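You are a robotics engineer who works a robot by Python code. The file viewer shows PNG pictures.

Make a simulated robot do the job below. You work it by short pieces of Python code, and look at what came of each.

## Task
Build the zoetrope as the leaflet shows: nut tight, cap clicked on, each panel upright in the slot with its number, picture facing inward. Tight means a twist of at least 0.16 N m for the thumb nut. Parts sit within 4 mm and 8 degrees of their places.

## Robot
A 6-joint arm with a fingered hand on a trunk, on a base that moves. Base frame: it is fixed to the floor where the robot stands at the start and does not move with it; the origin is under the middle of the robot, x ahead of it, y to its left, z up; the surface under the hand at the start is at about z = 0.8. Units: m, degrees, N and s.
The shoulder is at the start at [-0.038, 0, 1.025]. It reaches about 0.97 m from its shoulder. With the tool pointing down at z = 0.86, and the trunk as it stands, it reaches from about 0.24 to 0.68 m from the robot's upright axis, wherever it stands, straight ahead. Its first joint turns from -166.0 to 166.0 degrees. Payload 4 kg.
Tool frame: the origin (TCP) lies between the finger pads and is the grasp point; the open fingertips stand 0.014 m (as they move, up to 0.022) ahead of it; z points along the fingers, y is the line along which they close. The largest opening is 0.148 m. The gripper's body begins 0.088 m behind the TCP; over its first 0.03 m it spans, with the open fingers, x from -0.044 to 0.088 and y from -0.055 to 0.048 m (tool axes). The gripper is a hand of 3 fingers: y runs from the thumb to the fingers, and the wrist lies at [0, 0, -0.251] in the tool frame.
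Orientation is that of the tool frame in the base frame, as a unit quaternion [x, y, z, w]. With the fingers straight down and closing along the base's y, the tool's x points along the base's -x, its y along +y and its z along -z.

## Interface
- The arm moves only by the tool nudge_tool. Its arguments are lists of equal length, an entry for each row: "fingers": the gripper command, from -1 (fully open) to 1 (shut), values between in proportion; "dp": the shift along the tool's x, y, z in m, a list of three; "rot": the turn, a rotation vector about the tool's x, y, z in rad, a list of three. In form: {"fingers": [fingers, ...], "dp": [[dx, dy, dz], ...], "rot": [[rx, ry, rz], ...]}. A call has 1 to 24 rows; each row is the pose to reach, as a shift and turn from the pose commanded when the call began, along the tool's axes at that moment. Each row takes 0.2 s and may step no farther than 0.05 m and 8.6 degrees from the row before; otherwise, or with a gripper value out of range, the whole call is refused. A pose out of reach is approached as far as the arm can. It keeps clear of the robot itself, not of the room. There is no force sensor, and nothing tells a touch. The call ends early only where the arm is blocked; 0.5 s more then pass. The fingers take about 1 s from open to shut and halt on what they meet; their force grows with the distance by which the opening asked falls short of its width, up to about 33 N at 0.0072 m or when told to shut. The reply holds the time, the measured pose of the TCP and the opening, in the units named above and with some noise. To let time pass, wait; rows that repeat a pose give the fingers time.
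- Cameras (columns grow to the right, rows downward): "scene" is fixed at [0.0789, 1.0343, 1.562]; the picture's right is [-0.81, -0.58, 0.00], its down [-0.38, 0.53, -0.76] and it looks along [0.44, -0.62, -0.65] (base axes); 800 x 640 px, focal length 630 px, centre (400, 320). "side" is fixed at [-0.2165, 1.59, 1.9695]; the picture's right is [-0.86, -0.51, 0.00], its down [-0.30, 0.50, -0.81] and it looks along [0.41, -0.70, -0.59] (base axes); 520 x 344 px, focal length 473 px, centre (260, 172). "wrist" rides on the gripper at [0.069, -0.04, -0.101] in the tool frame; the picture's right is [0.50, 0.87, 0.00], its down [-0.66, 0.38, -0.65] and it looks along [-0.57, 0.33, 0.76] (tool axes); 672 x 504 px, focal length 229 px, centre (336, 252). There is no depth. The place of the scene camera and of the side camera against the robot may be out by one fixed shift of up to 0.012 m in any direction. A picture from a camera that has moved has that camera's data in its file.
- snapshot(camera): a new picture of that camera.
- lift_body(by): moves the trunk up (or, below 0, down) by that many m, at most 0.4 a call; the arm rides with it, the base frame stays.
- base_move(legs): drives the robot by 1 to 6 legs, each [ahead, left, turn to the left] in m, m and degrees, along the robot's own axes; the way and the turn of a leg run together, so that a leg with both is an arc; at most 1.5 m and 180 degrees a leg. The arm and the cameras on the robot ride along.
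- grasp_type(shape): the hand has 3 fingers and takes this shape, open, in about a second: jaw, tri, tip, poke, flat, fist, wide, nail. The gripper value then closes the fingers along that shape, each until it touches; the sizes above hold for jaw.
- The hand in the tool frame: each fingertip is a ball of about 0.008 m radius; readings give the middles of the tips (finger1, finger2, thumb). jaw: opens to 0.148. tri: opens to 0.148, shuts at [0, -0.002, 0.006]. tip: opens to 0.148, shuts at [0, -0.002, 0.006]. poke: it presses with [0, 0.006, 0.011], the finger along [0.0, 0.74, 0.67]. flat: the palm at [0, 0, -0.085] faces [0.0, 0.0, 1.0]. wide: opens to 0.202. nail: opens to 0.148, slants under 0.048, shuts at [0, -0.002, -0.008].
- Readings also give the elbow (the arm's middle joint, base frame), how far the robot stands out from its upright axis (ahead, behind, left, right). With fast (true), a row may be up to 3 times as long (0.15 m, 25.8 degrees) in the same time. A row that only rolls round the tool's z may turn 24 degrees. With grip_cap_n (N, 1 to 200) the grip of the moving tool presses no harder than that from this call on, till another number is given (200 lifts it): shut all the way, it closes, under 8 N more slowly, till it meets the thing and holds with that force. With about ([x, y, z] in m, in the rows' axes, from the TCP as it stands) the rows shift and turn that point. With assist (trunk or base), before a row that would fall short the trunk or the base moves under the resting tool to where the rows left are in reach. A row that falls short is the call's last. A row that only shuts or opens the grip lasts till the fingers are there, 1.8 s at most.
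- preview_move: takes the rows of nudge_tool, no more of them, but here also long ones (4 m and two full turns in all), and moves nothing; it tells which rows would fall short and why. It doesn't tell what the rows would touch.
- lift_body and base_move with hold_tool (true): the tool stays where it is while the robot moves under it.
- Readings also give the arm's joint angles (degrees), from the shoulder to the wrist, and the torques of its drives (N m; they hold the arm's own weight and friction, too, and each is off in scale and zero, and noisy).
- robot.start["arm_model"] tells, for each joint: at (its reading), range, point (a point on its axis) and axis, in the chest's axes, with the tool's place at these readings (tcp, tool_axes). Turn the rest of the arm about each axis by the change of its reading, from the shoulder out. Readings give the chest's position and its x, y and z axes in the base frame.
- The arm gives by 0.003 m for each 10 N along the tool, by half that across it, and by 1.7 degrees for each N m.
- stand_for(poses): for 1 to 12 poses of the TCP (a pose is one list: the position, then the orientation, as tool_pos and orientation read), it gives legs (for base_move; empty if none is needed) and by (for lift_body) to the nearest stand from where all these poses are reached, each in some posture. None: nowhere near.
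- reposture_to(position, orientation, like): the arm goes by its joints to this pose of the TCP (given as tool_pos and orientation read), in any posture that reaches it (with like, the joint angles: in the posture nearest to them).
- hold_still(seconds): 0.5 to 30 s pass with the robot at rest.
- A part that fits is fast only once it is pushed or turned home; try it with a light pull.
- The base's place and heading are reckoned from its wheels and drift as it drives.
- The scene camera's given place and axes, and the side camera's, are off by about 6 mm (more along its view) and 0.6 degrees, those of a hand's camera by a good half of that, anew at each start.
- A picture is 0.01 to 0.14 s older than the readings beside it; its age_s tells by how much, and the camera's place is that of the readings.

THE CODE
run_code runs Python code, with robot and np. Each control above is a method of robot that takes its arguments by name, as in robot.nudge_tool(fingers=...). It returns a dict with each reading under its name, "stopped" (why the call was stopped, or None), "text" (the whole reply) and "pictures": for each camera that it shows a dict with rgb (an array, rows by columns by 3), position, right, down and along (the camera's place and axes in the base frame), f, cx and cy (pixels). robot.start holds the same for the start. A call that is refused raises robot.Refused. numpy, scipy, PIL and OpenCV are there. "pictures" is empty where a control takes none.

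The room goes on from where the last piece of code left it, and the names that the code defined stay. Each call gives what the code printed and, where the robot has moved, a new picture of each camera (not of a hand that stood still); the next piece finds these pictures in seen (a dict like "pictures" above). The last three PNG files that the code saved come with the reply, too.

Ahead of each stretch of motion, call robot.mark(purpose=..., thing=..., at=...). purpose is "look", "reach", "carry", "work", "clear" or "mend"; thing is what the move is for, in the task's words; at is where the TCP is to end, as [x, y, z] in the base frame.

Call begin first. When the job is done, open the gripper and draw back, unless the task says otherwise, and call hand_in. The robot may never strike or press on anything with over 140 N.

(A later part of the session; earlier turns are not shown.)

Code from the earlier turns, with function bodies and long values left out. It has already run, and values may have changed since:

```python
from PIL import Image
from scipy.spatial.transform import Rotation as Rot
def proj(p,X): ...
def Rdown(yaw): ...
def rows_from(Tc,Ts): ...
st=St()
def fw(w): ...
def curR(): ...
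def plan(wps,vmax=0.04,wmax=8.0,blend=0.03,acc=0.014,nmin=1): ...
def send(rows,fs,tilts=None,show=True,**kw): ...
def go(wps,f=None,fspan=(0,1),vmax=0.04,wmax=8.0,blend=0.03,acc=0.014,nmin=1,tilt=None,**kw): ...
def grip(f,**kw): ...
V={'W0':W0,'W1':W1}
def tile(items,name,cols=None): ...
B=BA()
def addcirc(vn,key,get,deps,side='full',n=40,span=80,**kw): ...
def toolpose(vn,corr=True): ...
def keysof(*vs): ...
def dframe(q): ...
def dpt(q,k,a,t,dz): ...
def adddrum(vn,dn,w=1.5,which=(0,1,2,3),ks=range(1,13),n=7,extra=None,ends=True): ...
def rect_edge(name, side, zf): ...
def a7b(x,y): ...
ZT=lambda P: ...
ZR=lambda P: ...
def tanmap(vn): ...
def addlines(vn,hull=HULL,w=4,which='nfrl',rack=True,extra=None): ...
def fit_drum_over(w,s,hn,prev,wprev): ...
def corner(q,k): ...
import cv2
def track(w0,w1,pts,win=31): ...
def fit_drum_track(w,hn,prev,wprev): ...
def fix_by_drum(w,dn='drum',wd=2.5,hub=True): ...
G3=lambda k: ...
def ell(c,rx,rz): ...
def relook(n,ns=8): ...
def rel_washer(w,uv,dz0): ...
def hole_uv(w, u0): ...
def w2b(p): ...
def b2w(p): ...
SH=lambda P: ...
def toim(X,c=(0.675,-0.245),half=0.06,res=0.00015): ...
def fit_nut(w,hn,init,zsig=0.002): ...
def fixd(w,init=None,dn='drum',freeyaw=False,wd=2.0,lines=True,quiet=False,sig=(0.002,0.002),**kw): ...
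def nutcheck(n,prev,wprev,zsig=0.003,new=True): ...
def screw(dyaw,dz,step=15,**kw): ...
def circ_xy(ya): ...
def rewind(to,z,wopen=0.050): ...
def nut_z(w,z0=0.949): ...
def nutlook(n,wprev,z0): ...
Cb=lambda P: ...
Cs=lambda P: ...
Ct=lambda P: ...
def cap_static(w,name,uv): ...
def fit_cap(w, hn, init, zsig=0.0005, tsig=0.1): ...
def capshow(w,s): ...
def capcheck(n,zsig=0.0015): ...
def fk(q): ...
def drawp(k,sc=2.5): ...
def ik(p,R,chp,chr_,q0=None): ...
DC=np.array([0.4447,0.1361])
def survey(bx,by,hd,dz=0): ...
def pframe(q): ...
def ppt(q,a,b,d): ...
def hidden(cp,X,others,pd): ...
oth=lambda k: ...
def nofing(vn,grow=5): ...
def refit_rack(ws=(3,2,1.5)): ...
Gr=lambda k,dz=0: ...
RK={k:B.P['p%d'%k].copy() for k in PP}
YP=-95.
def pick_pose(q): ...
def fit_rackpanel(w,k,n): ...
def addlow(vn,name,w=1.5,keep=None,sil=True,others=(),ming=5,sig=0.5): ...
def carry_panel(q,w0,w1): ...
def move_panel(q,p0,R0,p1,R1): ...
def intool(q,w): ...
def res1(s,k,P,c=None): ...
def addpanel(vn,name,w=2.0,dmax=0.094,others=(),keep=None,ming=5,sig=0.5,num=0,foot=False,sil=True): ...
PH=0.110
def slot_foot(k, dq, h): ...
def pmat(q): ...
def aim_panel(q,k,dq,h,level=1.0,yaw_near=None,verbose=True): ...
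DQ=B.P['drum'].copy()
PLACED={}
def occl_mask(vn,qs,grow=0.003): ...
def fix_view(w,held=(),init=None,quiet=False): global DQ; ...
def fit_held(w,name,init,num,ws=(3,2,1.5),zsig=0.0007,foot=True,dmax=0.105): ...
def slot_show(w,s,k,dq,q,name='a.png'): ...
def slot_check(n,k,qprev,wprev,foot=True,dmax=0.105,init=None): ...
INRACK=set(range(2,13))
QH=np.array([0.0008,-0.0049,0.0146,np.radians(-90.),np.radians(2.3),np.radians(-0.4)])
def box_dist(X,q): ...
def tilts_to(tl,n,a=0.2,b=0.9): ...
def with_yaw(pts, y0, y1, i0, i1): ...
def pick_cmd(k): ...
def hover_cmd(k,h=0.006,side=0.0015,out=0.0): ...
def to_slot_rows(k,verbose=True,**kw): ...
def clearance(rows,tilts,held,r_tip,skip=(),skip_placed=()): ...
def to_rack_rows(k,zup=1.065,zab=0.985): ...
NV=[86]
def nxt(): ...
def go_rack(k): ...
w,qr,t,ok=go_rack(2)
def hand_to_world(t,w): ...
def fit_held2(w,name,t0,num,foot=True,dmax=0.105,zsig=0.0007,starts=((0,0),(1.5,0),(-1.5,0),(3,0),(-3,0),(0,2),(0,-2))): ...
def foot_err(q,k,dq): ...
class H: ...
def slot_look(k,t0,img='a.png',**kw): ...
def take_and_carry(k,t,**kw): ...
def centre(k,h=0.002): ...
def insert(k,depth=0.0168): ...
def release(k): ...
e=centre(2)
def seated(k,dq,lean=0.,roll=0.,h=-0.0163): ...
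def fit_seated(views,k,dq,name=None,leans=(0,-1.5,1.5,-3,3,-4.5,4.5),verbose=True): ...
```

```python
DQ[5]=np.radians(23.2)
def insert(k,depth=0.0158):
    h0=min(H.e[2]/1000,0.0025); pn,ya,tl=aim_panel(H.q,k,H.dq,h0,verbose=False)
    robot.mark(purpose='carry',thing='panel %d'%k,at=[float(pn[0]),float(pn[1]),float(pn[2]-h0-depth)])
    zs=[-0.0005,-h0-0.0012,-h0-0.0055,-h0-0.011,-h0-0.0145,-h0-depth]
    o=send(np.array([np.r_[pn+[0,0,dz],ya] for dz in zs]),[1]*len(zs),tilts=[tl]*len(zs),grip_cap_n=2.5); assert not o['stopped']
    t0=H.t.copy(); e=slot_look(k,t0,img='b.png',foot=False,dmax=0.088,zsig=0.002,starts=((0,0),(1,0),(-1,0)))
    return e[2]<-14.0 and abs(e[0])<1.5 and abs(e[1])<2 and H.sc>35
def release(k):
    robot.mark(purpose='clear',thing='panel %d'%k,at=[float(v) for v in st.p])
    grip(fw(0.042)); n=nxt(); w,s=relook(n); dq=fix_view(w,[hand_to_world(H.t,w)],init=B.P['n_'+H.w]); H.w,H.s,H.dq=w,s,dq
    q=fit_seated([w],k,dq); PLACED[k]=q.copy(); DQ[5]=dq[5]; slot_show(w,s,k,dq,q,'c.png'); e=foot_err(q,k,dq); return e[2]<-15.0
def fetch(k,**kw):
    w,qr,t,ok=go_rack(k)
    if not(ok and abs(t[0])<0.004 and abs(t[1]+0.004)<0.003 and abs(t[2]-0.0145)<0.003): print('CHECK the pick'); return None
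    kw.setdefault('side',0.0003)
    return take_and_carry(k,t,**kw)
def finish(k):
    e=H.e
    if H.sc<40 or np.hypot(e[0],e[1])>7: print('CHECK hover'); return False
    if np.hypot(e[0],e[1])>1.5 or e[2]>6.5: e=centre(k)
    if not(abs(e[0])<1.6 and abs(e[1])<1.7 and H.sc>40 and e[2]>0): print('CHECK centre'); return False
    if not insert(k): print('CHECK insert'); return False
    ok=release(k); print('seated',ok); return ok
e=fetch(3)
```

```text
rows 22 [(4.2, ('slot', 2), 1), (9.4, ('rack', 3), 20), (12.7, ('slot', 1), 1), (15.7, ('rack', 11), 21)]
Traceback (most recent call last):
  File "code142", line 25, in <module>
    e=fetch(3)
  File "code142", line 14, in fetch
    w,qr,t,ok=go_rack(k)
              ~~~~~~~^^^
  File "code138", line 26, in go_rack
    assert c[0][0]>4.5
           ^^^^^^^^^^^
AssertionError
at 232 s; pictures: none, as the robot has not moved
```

```python
def to_rack_rows(k,zup=1.065,zab=0.985):
    tg=pick_cmd(k); ya=np.radians(st.yaw); yv=np.array([-np.sin(ya),np.cos(ya)])
    ty=intool(PLACED[k-1],H.w)[1]; sh=np.clip(ty+0.006,0,0.004)*yv
    up0=np.r_[st.p[:2]+sh,st.p[2]+0.012]; up=np.r_[st.p[:2]+sh,zup]; ab=np.r_[tg[:2],zab]; d=ab[:2]-up[:2]; f=0.05
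    while f<0.8 and np.linalg.norm(up[:2]+f*d-DC)<0.19: f+=0.05
    mid=np.r_[up[:2]+f*d,zup-0.01]
    rows=plan(with_yaw([up0,up,mid,ab,tg],st.yaw,YP,1,3),0.046,8.3,[0.004,0.022,0.06,0.025],0.012); return rows,tilts_to(Rot.identity(),len(rows),0.2,0.7)
e=fetch(3)
```

```text
rows 22 [(5.1, ('slot', 2), 0), (9.4, ('rack', 3), 20), (12.9, ('slot', 1), 0), (15.7, ('rack', 11), 21)]
t 236.8 cmd [0.557  0.7532 0.9047] yaw -95.0 err mm [-0.8  0.5  0.8] deg [ 0.4  -0.1   0.22] w 0.041 stop None
fit 70 0.06 in hand: top [-0.1 -4.9 12.5] [-0.17  0.04 -0.36]
to slot 3 rows 26 ([(6.4, 'rim', 25), (6.8, ('slot', 2), 25), (11.3, ('rack', 11), 4), (13.3, ('rack', 8), 0)], True, (1.125, 0.03, 0.02))
t 238.7 cmd [0.557  0.7532 0.9047] yaw -95.0 err mm [-0.9  0.4  0.6] deg [ 0.4  -0.1   0.22] w 0.0015 stop None
[[0.0059, 0.005, 0.0056], [-0.0077, 0.0059, 0.006], [-0.0001, -0.0104, 0.0063]]
t 243.9 cmd [0.4824 0.034  1.0438] yaw -157.0 err mm [-0.9 -1.2 -2.4] deg [0.43 0.02 0.2 ] w 0.0012 stop None
t 244.7 cmd [0.4895 0.0293 1.019 ] yaw -157.0 err mm [-0.6 -1.3 -1.6] deg [ 0.32 -0.01  0.2 ] w 0.0012 stop None
j7 14.9
drum fit (np.int64(106), 126) n [-0.1  1.1  1.3  0.3 -0.2 -0. ] yaw 23.23 tilt [0.02 0.01] tool-cmd [-1.6 -0.4 -1.8]
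top:4|0.05 s1:7|0.09 e1:2|0.08 s-1:14|0.17 v-1:12|0.15 hd:5|0.02 wb:14|0.04 bt:12|0.18
in hand: top [-0.5 -3.4 12.4] yaw,lean,roll [0.85 1.12 0.01] foot [ -0.5  -1.2 -97.6]
foot: inward 2.57 along -2.49 above rim 6.33 mm; yaw 0.89 lean -1.57 roll 1.54 deg
at 245 s; pictures: scene, wrist, side, a.png
```

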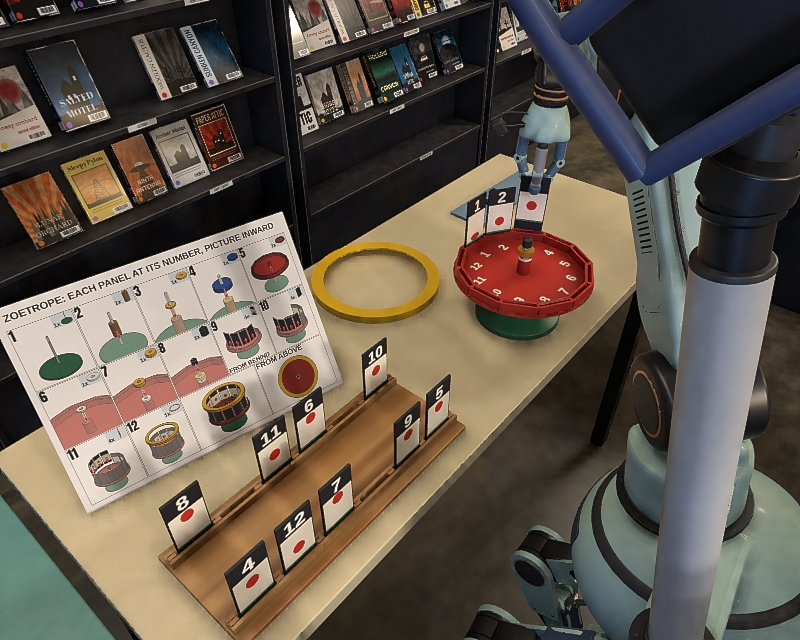

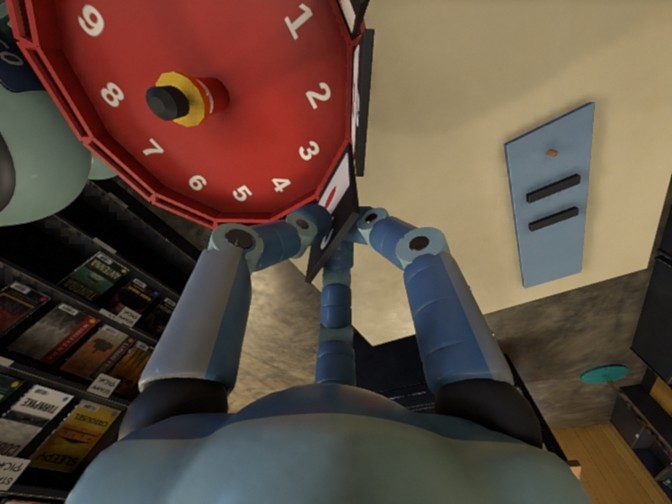

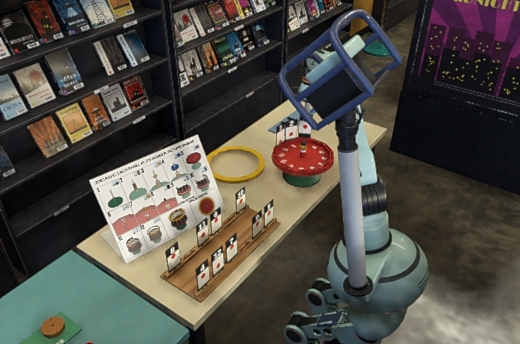

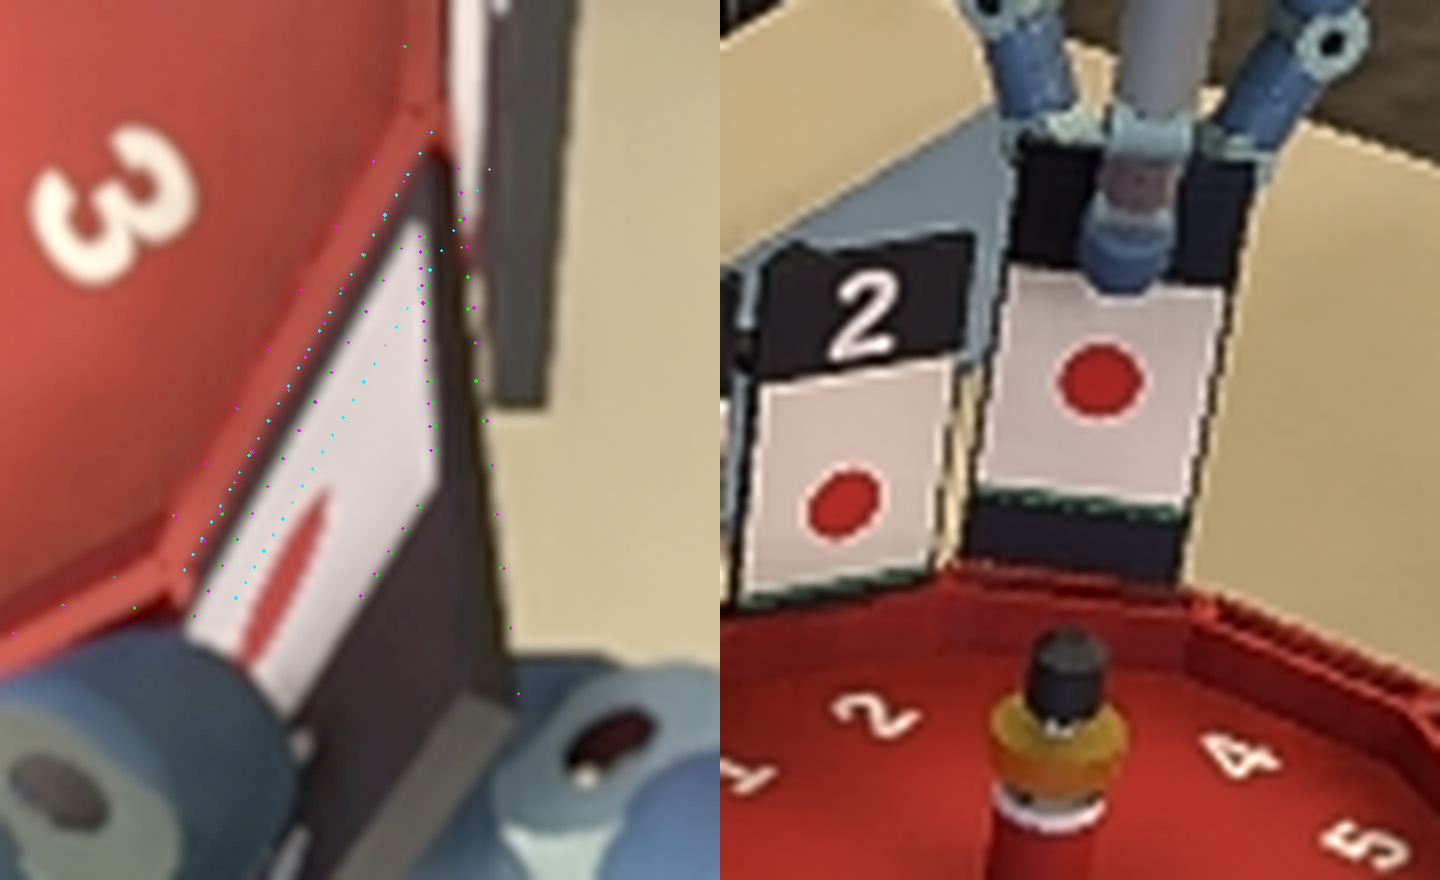

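```python
ok=finish(3)
```

```text
t 245.4 cmd [0.4895 0.0295 1.0148] yaw -157.9 err mm [-0.1  0.1 -3.5] deg [ 0.28 -0.26  0.14] w 0.0012 stop None
drum fit (np.int64(87), 114) n [-0.5 -0.6  0.2  0.1 -0.6  0. ] yaw 23.20 tilt [0.03 0.01] tool-cmd [-1.7 -0.2 -2.3]
top:4|0.04 s1:7|0.09 e1:2|0.07 s-1:9|0.91 v-1:12|0.13 hd:5|0.02 wb:14|0.02 bt:0|0.00
in hand: top [-0.3 -3.3 12.4] yaw,lean,roll [0.9  0.94 0.18] foot [ -0.7  -1.5 -97.6]
foot: inward -0.09 along -0.56 above rim 1.42 mm; yaw -0.06 lean 0.18 roll 0.32 deg
t 246.9 cmd [0.4896 0.0293 0.9975] yaw -157.8 err mm [ 0.4 -1.3 -3.4] deg [0.33 0.1  0.08] w 0.0031 stop None
drum fit (np.int64(66), 84) n [ 0.2 -0.2 -0.2  0.6 -0.4 -0. ] yaw 23.40 tilt [0.02 0.04] tool-cmd [-1.3 -0.3 -4.2]
top:4|0.01 s1:7|0.08 e1:2|0.24 s-1:14|0.29 v-1:12|0.19 hd:5|0.03 wb:14|0.04
in hand: top [-0.2 -3.6 12.5] yaw,lean,roll [0.72 1.27 0.66] foot [ -1.5  -1.2 -97.5]
foot: inward 0.02 along -0.10 above rim -17.61 mm; yaw -0.42 lean 0.01 roll 0.16 deg
t 248.1 cmd [0.4896 0.0293 0.9975] yaw -157.8 err mm [ 0.4 -1.4 -3.2] deg [ 0.36 -0.01 -0.03] w 0.0405 stop None
drum fit (np.int64(50), 69) n [-0.1 -0.7 -0.7 -0.6 -0.7 -0. ] yaw 23.50 tilt [ 0.04 -0.03] tool-cmd [-1.7 -0.7 -4.4]
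panel 3 (np.int64(54), 68) foot [ -0.3   1.2 -18. ] yaw -0.3 lean(in+) -0.81 roll -0.29 top apothem 117.1 z 1.0054
seated True
at 248 s; pictures: scene, wrist, side, b.png, c.png
```

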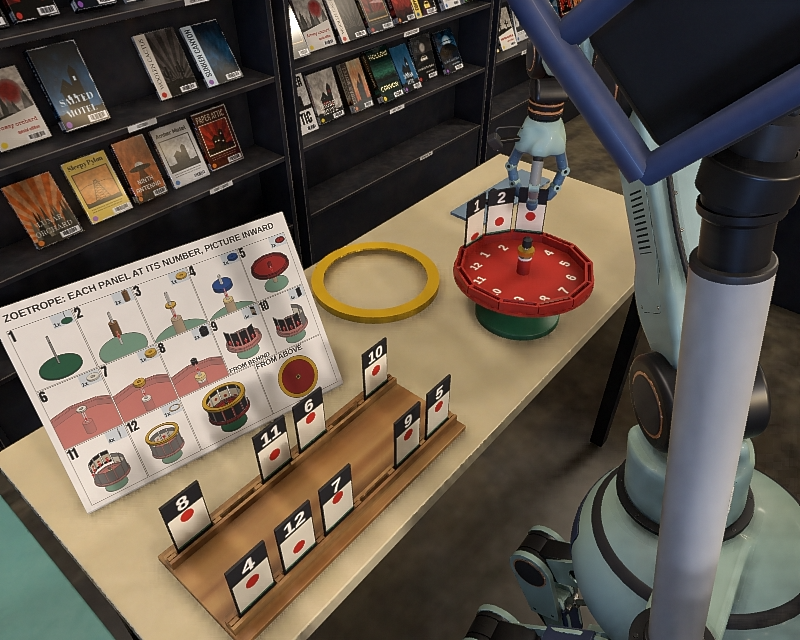

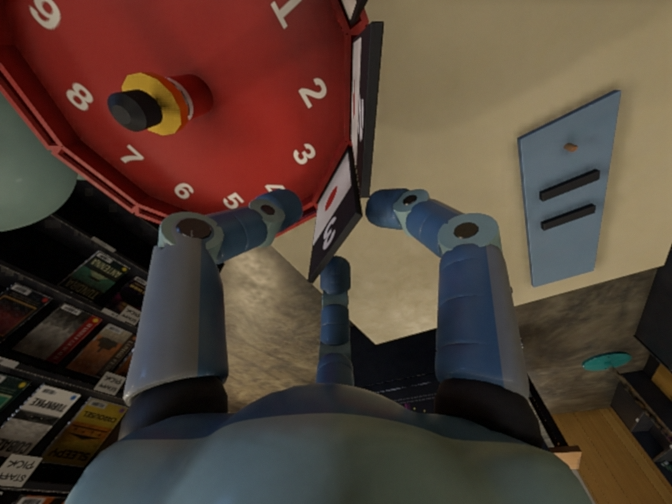

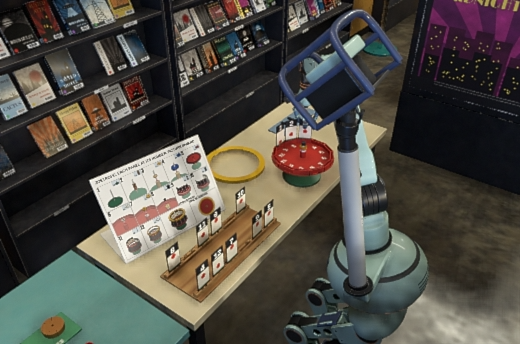

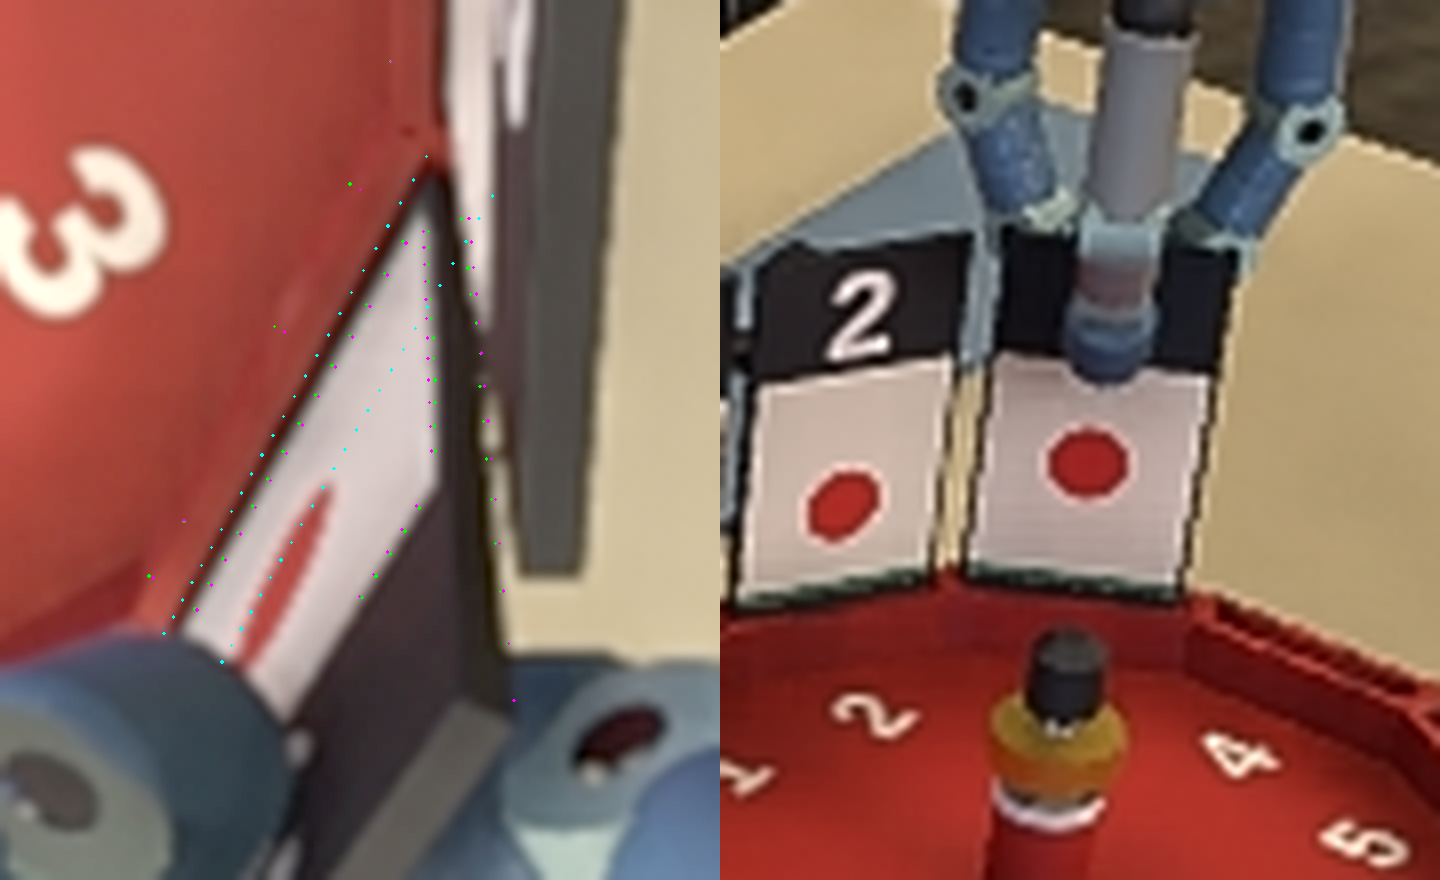

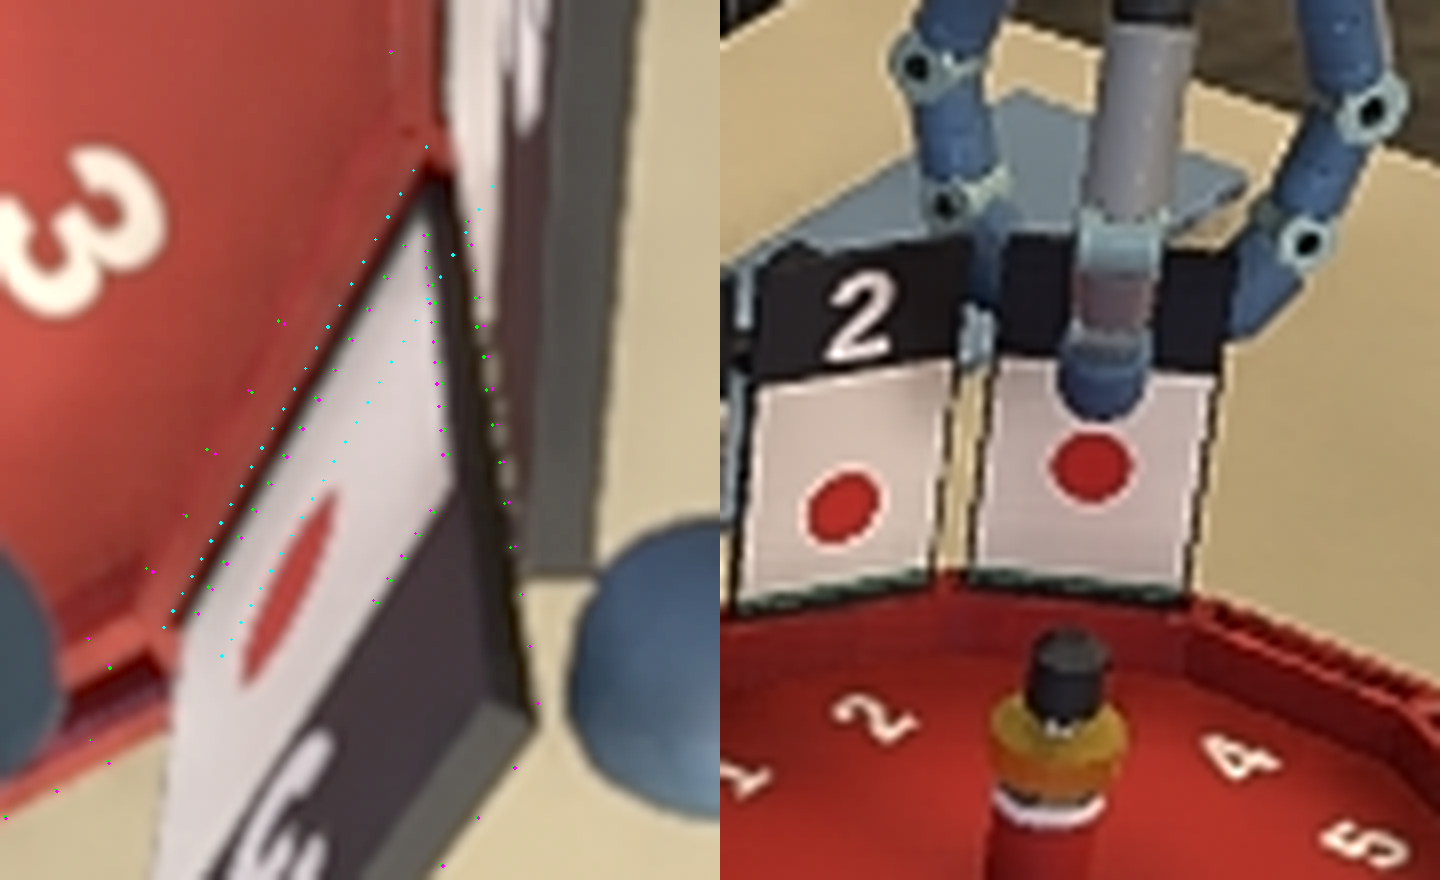

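```python
ZF=B.P['hub'][2]; RES=0.00025; NP_=128
def num_patch(vn,dq,k,sh=(0,0)):
    g=(np.arange(NP_)-NP_/2+.5)*RES; Tt,Aa=np.meshgrid(-g,-g); X=dpt(dq,k+0*Aa,0.080+Aa+sh[0],Tt+sh[1],ZF); cam=B.cam(vn)
    uv=proj(cam,X).astype(np.float32); f=B.views[vn][0]['f32'].astype(np.float32)
    im=cv2.remap(f,uv[...,0]-.5,uv[...,1]-.5,cv2.INTER_CUBIC); ins=(uv[...,0]>2)&(uv[...,1]>2)&(uv[...,0]<f.shape[1]-2)&(uv[...,1]<f.shape[0]-2)
    return im,ins,uv
def whiteness(im):
    g=(np.clip(im[...,1],0,255)/255)**2.2; g=g-np.percentile(g,30); return np.clip(g/max(np.percentile(g,98.5),1e-4),0,1).astype(np.float32)
REFV={1:('W62','W57'),2:('W57','W62'),3:('W57','W62'),4:('W60','W61'),5:('W61','W50'),6:('W61','W50'),7:('W61','W66'),8:('W66','W73'),9:('W73','W66'),10:('W73','W66'),11:('W62','W73'),12:('W62','W57')}
for vn in ('W50','W57'): fixd(vn,B.P['n_'+vn],quiet=True)
REF={}; ims=[]
for k,vs in REFV.items():
    ps=[whiteness(num_patch(vn,B.P['drum'],k)[0]) for vn in vs]; REF[k]=np.mean(ps,0)
    ims.append((np.uint8(np.stack([ps[0],ps[1],ps[1]],-1)*255),(0,0,NP_,NP_),2))
tile(ims,'t.png',cols=6)
```

```text
at 248 s; pictures: t.png
```

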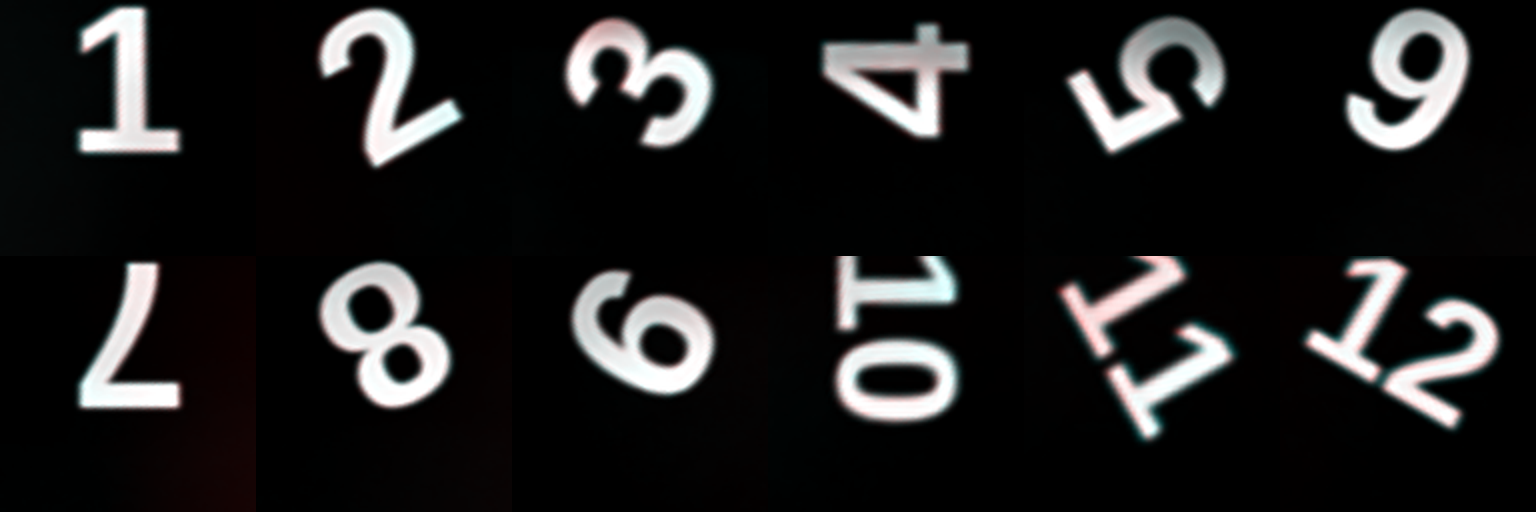

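```python
RN_=0.086
def num_patch(vn,dq,k,n=NP_):
    g=(np.arange(n)-n/2+.5)*RES; Tt,Aa=np.meshgrid(-g,-g); X=dpt(dq,k+0*Aa,RN_+Aa,Tt,ZF); cam=B.cam(vn)
    uv=proj(cam,X).astype(np.float32); f=B.views[vn][0]['f32'].astype(np.float32)
    im=cv2.remap(f,uv[...,0]-.5,uv[...,1]-.5,cv2.INTER_CUBIC); ins=(uv[...,0]>1)&(uv[...,1]>1)&(uv[...,0]<f.shape[1]-1)&(uv[...,1]<f.shape[0]-1)
    return im,ins,uv
for k,vs in REFV.items(): REF[k]=cv2.GaussianBlur(np.mean([whiteness(num_patch(vn,B.P['drum'],k)[0]) for vn in vs],0).astype(np.float32),(0,0),1.5)
def add_numerals(vn,dn,ex,search=20,sig=0.15):
    kk=[]; dq=B.P[dn]; kf=nofing(vn,3)
    for k in range(1,13):
        B.obs.pop((vn,'N%d'%k),None)
        im,ins,uv=num_patch(vn,dq,k,NP_+2*search); core=np.zeros(ins.shape,bool); m=cv2.dilate((REF[k]>0.3).astype(np.uint8),np.ones((13,13),np.uint8))>0; core[search:search+NP_,search:search+NP_]=m
        if not ins[core].all(): continue
        u=uv[core][::7]
        if not (ex(u)&kf(u)).all(): continue
        g=((np.clip(im[...,1],0,255)/255)**2.2).astype(np.float32); g=cv2.GaussianBlur(g,(0,0),1.0)
        mm=cv2.dilate((REF[k]>0.3).astype(np.uint8),np.ones((17,17),np.uint8)).astype(np.float32)
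        c=np.nan_to_num(cv2.matchTemplate(g,REF[k],cv2.TM_CCOEFF_NORMED,mask=mm)); i,j=np.unravel_index(c.argmax(),c.shape)
        if c[i,j]<0.85 or min(i,j)<1 or max(i,j)>2*search-1: continue
        di=0.5*(c[i-1,j]-c[i+1,j])/(c[i-1,j]-2*c[i,j]+c[i+1,j]); dj=0.5*(c[i,j-1]-c[i,j+1])/(c[i,j-1]-2*c[i,j]+c[i,j+1])
        X=dpt(dq,k,RN_-(i+di-search)*RES,-(j+dj-search)*RES,ZF)
        B.point(vn,'N%d'%k,proj(B.cam(vn),X),sig,fn=lambda P,k=k:dpt(P[dn],k,RN_,0.,ZF)[None],deps=[dn]); kk.append((vn,'N%d'%k))
    return kk
def fix_view(w,held=(),init=None,quiet=False,tsig=0.003):
    dn='dr'+w
    for k in keysof(w): del B.obs[k]
    B.add('n_'+w,np.zeros(6),np.r_[[0.003]*3,[0.002]*3],mean=np.zeros(6)); B.add(dn,DQ,[1e-5,1e-5,1e-5,tsig,tsig,0.05])
    for it,se in enumerate((28,12)):
        ex=occl_mask(w,list(held)+list(PLACED.values()),grow=0.002); kn=add_numerals(w,dn,ex,search=se,sig=1.0 if it==0 else 0.3)
        if kn: B.solve(['n_'+w,dn],kn,it=6)
    for ww in (2,1.5):
        ex=occl_mask(w,list(held)+list(PLACED.values())); kn=add_numerals(w,dn,ex,search=8); adddrum(w,dn,w=ww,extra=ex,n=9)
        addcirc(w,'capf',lambda P:(P[dn][0],P[dn][1],0.9686,0.0083),[dn],'far',n=12,span=60,w=1.5,ming=6,keep=ex)
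        B.solve(['n_'+w,dn],keysof(w),it=4)
    p,R=toolpose(w); r=np.concatenate([B.res1(k,B.P) for k in keysof(w) if k[1][0]=='d']); rn=np.concatenate([B.res1(k,B.P) for k in kn]) if kn else np.zeros(1)
    print('drum: numerals',[int(k[1][1:]) for k in kn],'rms %.2f'%rn.std(),'edges %d/%d'%((abs(r)<0.35).sum(),len(r)),'yaw %.2f'%np.degrees(B.P[dn][5]),'tilt',np.round(np.degrees(B.P[dn][3:5]),2),'tool-cmd',np.round((p-b2w(V[w]['cmd'][0]))*1000,1))
    H.nn=len(kn); return B.P[dn]
print(NV)
for n,k in ((83,1),(85,1),(86,1),(88,2),(90,2),(91,2),(93,3),(94,3),(95,3),(96,3)):
    vn='W%d'%n; sv=dict(PLACED); [PLACED.pop(j) for j in list(PLACED) if j>=k]
    t=intool(B.P['q%d'%n],vn) if 'q%d'%n in B.P else intool(sv[k],vn)
    dq=fix_view(vn,[hand_to_world(t,vn)]); PLACED.update(sv); print('   ',vn,k,np.round(foot_err(hand_to_world(t,vn),k,dq),1))
```

```text
[96]
drum: numerals [1, 2, 3, 4, 5, 6, 7, 12] rms 0.06 edges 161/174 yaw 23.02 tilt [-0.03 -0.  ] tool-cmd [-0.2 -2.  -2.2]
    W83 1 [-4.2  0.4  4.1]
drum: numerals [1, 2, 3, 4, 5, 6, 12] rms 0.05 edges 126/138 yaw 22.98 tilt [-0.04  0.02] tool-cmd [-0.3 -1.2 -2.3]
    W85 1 [ -0.1  -0.1 -14.8]
drum: numerals [1, 4, 5, 6, 12] rms 0.06 edges 116/130 yaw 23.09 tilt [-0.02  0.03] tool-cmd [-0.7 -1.7 -2.8]
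    W86 1 [  0.1   0.3 -16.3]
drum: numerals [1, 2, 3, 4, 5, 6, 7] rms 0.04 edges 138/159 yaw 23.09 tilt [0.09 0.01] tool-cmd [-1.1 -1.  -3.1]
    W88 2 [0.2 3.  5. ]
drum: numerals [1, 2, 3, 4, 5, 6, 7] rms 0.05 edges 87/110 yaw 23.38 tilt [ 0.25 -0.09] tool-cmd [-0.7  0.  -3.1]
    W90 2 [  0.4   0.  -16.7]
drum: numerals [1, 2, 5, 6, 7] rms 0.04 edges 85/100 yaw 23.32 tilt [0.06 0.05] tool-cmd [-0.  -0.1 -3. ]
    W91 2 [ -0.6   1.5 -16.9]
drum: numerals [2, 3, 4, 5, 6, 7, 8] rms 0.04 edges 141/158 yaw 23.26 tilt [0.1  0.03] tool-cmd [-1.8 -0.4 -1.6]
    W93 3 [ 2.7 -2.3  6.5]
drum: numerals [2, 3, 4, 5, 6, 7, 8] rms 0.07 edges 118/143 yaw 23.20 tilt [0.12 0.06] tool-cmd [-1.7 -0.2 -2.1]
    W94 3 [-0.1 -0.6  1.6]
drum: numerals [2, 3, 4, 5, 6, 7, 8] rms 0.06 edges 74/103 yaw 23.41 tilt [ 0.21 -0.02] tool-cmd [-1.7  0.  -3.7]
    W95 3 [  0.3  -0.  -16.9]
drum: numerals [2, 3, 5, 6, 7, 8] rms 0.08 edges 57/85 yaw 23.20 tilt [ 0.28 -0.29] tool-cmd [-1.8  0.2 -3.5]
    W96 3 [  0.3   0.2 -16.4]
at 248 s; pictures: none, as the robot has not moved
```

```python
PLACED[3]=fit_seated(['W96'],3,B.P['drW96']); DQ[5]=np.radians(23.25)
SPEEDS=((0.044,8.3,0.011),(0.049,8.5,0.013),(0.054,10,0.014),(0.058,11.5,0.015),(0.064,13,0.017))
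def plan24(wps,blend):
    for v,wm,a in SPEEDS:
        rows=plan(wps,v,wm,blend,a)
        if len(rows)<=24: break
    return rows
def needs_fast(rows,T):
    Q=np.vstack([np.r_[st.p,st.yaw],rows]); Rs=[curR()]+[t*Rdown(r[3]) for t,r in zip(T,rows)]
    return bool(np.linalg.norm(np.diff(Q[:,:3],axis=0),axis=1).max()>0.0497 or max(np.degrees((a.inv()*b).magnitude()) for a,b in zip(Rs,Rs[1:]))>8.57)
def to_rack_rows(k,zup=1.07,zab=0.985):
    tg=pick_cmd(k); ya=np.radians(st.yaw); yv=np.array([-np.sin(ya),np.cos(ya)])
    ty=intool(PLACED[k-1],H.w)[1]; sh=np.clip(ty+0.006,0,0.004)*yv
    up0=np.r_[st.p[:2]+sh,st.p[2]+0.012]; up=np.r_[st.p[:2]+sh,zup]; ab=np.r_[tg[:2],zab]; d=ab[:2]-up[:2]; f=0.05
    while f<0.8 and np.linalg.norm(up[:2]+f*d-DC)<0.19: f+=0.05
    mid=np.r_[up[:2]+f*d,zup-0.01]
    rows=plan24(with_yaw([up0,up,mid,ab,tg],st.yaw,YP,1,3),[0.004,0.022,0.06,0.022]); return rows,tilts_to(Rot.identity(),len(rows),0.2,0.7)
def to_slot_rows(k,verbose=True,**kw):
    pn,ya,tl,n,u=hover_cmd(k,**kw); best=None
    for zc in (1.055,1.075,1.10,1.125,1.14):
        for inw,sd in ((0,0.012),(0.03,0.02),(-0.04,0.03),(-0.05,0.0),(0.0,0.05),(0.04,0.0)):
            up=np.r_[st.p[:2],max(1.06,zc-0.04)]; pre=pn+inw*n+sd*u; pre[2]=max(pn[2]+0.028,zc-0.0 if zc>1.11 else zc-0.015)
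            m=(up+pre)/2; m[2]=zc; wps=with_yaw([up,m,pre,pn],YP,ya,0,2)
            rows=plan24(wps,[0.03,0.08,0.04]); T=tilts_to(tl,len(rows),0.3,0.9); L=np.linalg.norm(np.diff(rows[:,:3],axis=0),axis=1).sum()
            c=clearance(rows,T,True,0.009,skip=(k,)); bad=[x for x in c if x[0]<(5.3 if (x[1]=='rim' or x[1][0]=='slot') and x[2]>=len(rows)-3 else 11 if x[1][0]=='rack' else 14)]
            cand=(rows,T,c,not bad,(zc,inw,sd),L)
            if best is None or (cand[3] and (not best[3] or L<best[5])) or (not best[3] and not cand[3] and c[0][0]>best[2][0][0]): best=cand
        if best[3]: break
    if verbose: print('to slot',k,'rows',len(best[0]),best[2:5],'fast',needs_fast(best[0],best[1]))
    assert best[3]
    return best[0],best[1]
def run_rows(rows,T,f):
    kw={'fast':True} if needs_fast(rows,T) else {}
    dp,rot=rows_from((st.p,curR()),[(q[:3],t*Rdown(q[3])) for q,t in zip(rows,T)])
    pv=robot.preview_move(fingers=[f]*len(dp[:24]),dp=dp[:24],rot=rot[:24]); assert pv['text'].startswith('every row is in reach'),pv['text']
    o=send(rows,[f]*len(rows),tilts=T,**kw); assert not o['stopped']; return o
def go_rack(k):
    rows,T=to_rack_rows(k); c=clearance(rows,T,False,0.029); print('rows',len(rows),c,'fast',needs_fast(rows,T))
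    assert c[0][0]>4.0
    robot.mark(purpose='reach',thing='panel %d'%k,at=[float(v) for v in rows[-1][:3]])
    run_rows(rows,T,st.f)
    n=nxt(); w,s=relook(n); name='q%d'%n; B.add(name,RK[k],[0.004,0.004,0.002,0.02,0.02,0.01]); kf=nofing(w)
    for ww in (4,2.5,1.5):
        kk=addpanel(w,name,w=ww,others=[RK[j] for j in INRACK if j!=k],keep=kf,num=k); B.solve([name],kk,it=4)
    r=np.concatenate([B.res1(x,B.P) for x in kk]); t=intool(B.P[name],w)
    print('fit',len(r),round(float(np.median(abs(r))),2),'in hand: top',np.round(t[:3]*1000,1),np.round(np.degrees(t[3:])+[90,0,0],2))
    Image.fromarray(B.draw(w,np.array((270,130,410,310)),3)).save('p.png')
    return w,B.P[name],t,len(r)>45 and np.median(abs(r))<0.2
def take_and_carry(k,t,**kw):
    robot.mark(purpose='reach',thing='panel %d'%k,at=[float(v) for v in st.p])
    QH[0]=t[0]; QH[2]=t[2]-0.0001
    rows,T=to_slot_rows(k,**kw)
    dp,rot=rows_from((st.p,curR()),[(q[:3],t_*Rdown(q[3])) for q,t_ in zip(rows,T)])
    pv=robot.preview_move(fingers=[1]*len(dp[:24]),dp=dp[:24],rot=rot[:24]); assert pv['text'].startswith('every row is in reach'),pv['text']
    o=send(np.array([np.r_[st.p,st.yaw]]*2),[1]*2,grip_cap_n=4); print(o['fingertips'])
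    robot.mark(purpose='carry',thing='panel %d'%k,at=[float(v) for v in rows[-1][:3]])
    o=send(rows,[1]*len(rows),tilts=T,**({'fast':True} if needs_fast(rows,T) else {})); INRACK.discard(k); assert not o['stopped']
    print('j7',o['joint angles'][6]); return slot_look(k,QH.copy())
QH[1]=-0.0045; QH[4]=np.radians(2.1); QH[5]=np.radians(-0.9); OFF_D=np.array([-0.0012,-0.0007,-0.0022]); OFF_R=np.array([-0.0018,-0.0007,-0.0006])
e=fetch(4)
```

```text
panel 3 (np.int64(60), 68) foot [  0.2   0.5 -17.1] yaw -0.1 lean(in+) -0.75 roll -0.20 top apothem 116.3 z 1.0056
rows 23 [(6.9, ('slot', 3), 0), (8.8, ('rack', 4), 21), (12.7, ('slot', 2), 0), (15.2, ('rack', 12), 22)] fast False
t 253.1 cmd [0.4381 0.8336 0.9041] yaw -95.0 err mm [-1.3 -0.1 -0.8] deg [ 0.48 -0.18  0.06] w 0.0406 stop None
fit 68 0.05 in hand: top [-0.4 -4.2 14.9] [-0.04 -0.14 -0.41]
to slot 4 rows 23 ([(5.6, ('slot', 3), 22), (6.7, 'rim', 22), (11.8, ('rack', 12), 4), (51.3, 'cap', 18)], True, (1.125, 0.03, 0.02)) fast True
t 255.0 cmd [0.4381 0.8336 0.9041] yaw -95.0 err mm [-1.3 -0.2 -0.6] deg [ 0.48 -0.18  0.06] w 0.0039 stop None
[[0.0072, 0.0048, 0.0069], [-0.0097, 0.006, 0.0063], [-0.0002, -0.0117, 0.0054]]
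t 260.1 cmd [0.4284 0.0206 1.0167] yaw -187.0 err mm [-1.8 -0.9 -4.7] deg [ 0.19 -0.17  0.08] w 0.0043 stop None
j7 37.6
drum: numerals [3, 4, 5, 6, 7, 8, 9] rms 0.05 edges 139/157 yaw 23.20 tilt [ 0.36 -0.22] tool-cmd [-4.1 -0.7 -5.5]
top:3|0.23 s1:5|0.09 e1:0|0.00 s-1:10|0.06 v-1:12|0.17 hd:5|0.02 wb:14|0.11 bt:12|0.06
in hand: top [-0.3 -5.3 15.1] yaw,lean,roll [-0.68  4.43  0.99] foot [ -2.2   3.1 -94.6]
foot: inward -4.23 along -1.12 above rim 3.47 mm; yaw -0.64 lean 2.44 roll 2.23 deg
at 260 s; pictures: scene, wrist, side, p.png, a.png
```

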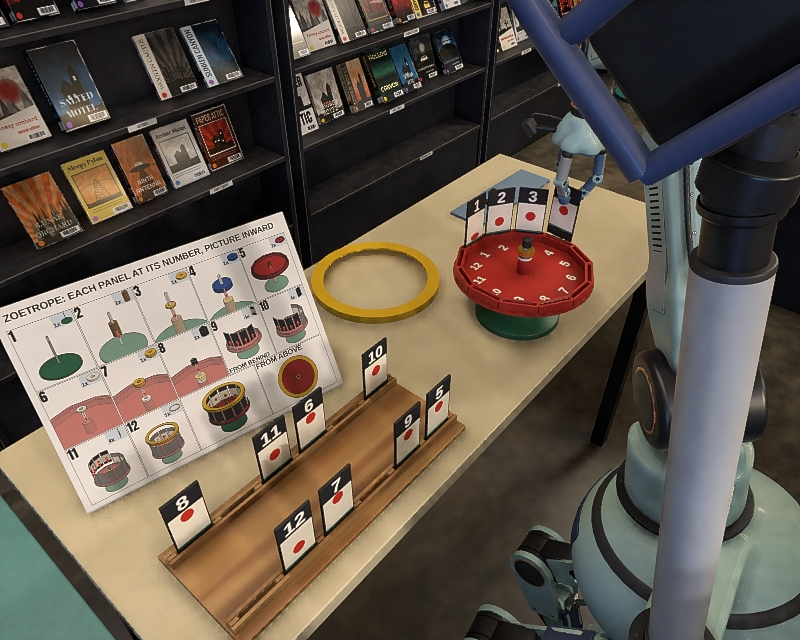

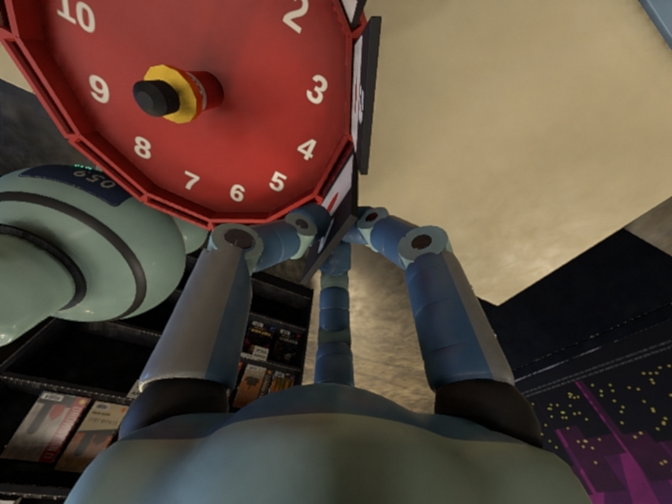

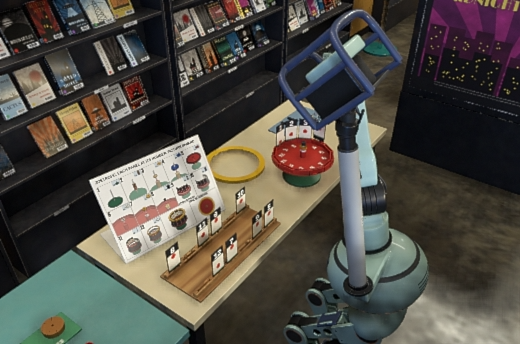

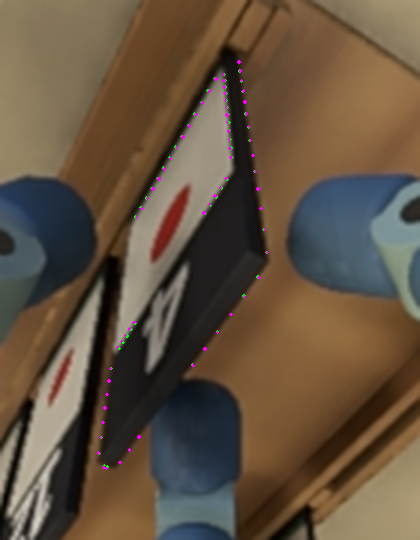

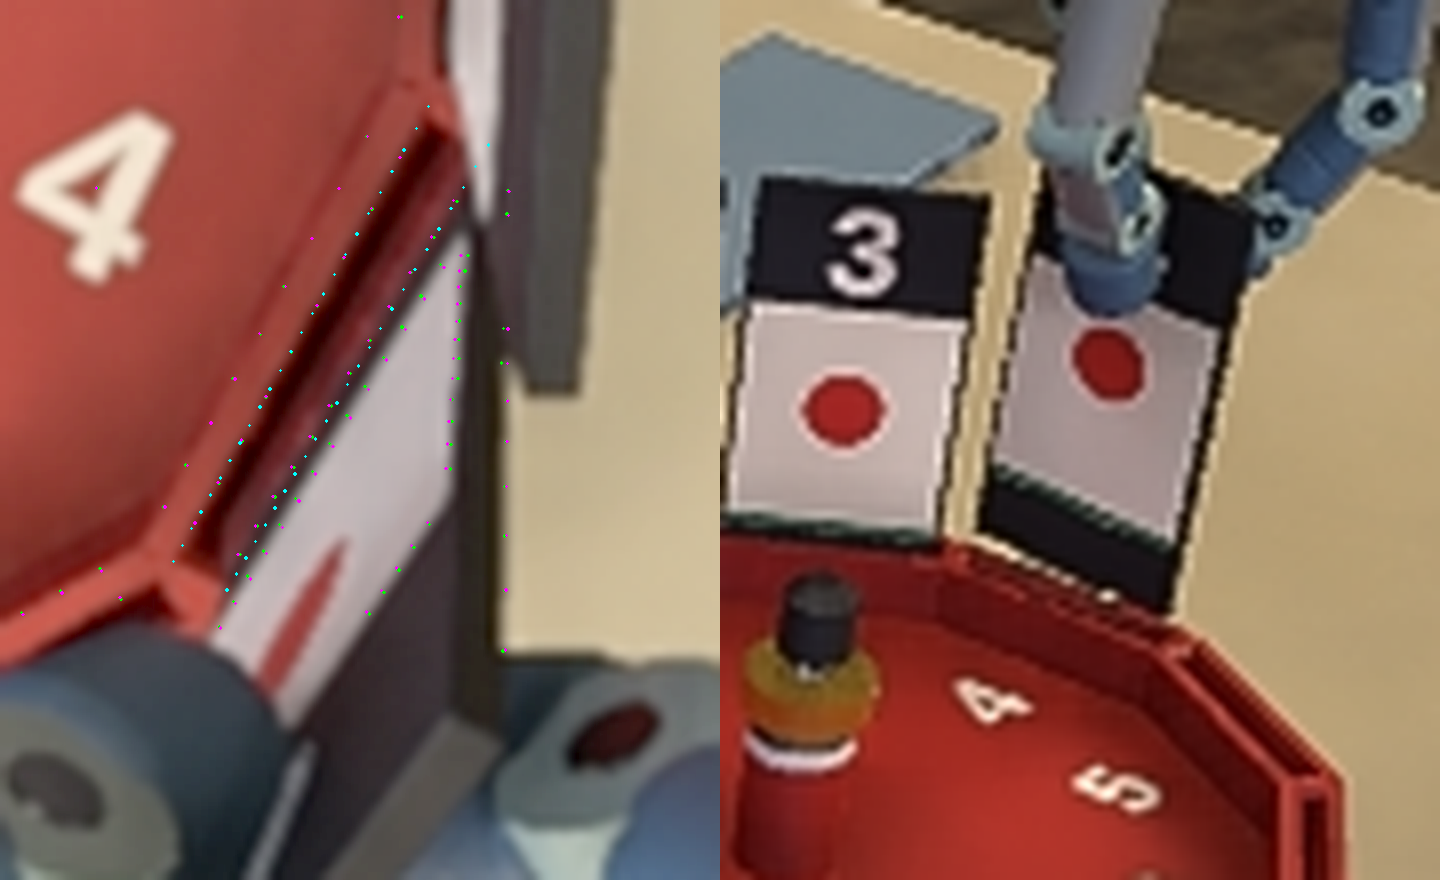

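```python
ok=finish(4)
```

```text
t 260.8 cmd [0.4312 0.0202 1.0151] yaw -186.4 err mm [-1.1 -1.  -3.9] deg [ 0.37 -0.09  0.34] w 0.0043 stop None
drum: numerals [3, 4, 5, 6, 7, 8, 9] rms 0.06 edges 125/146 yaw 23.13 tilt [ 0.37 -0.23] tool-cmd [-3.8 -0.1 -5.3]
top:2|0.94 s1:3|0.15 e1:0|0.00 s-1:13|0.27 v-1:12|0.16 hd:5|0.05 wb:14|0.01 bt:7|1.58
in hand: top [-0.3 -5.4 15.2] yaw,lean,roll [-0.69  4.42  1.18] foot [ -2.4   3.1 -94.5]
foot: inward 0.46 along -0.66 above rim 2.27 mm; yaw 0.24 lean -0.04 roll 0.05 deg
CHECK centre
at 261 s; pictures: scene, wrist, side, b.png
```

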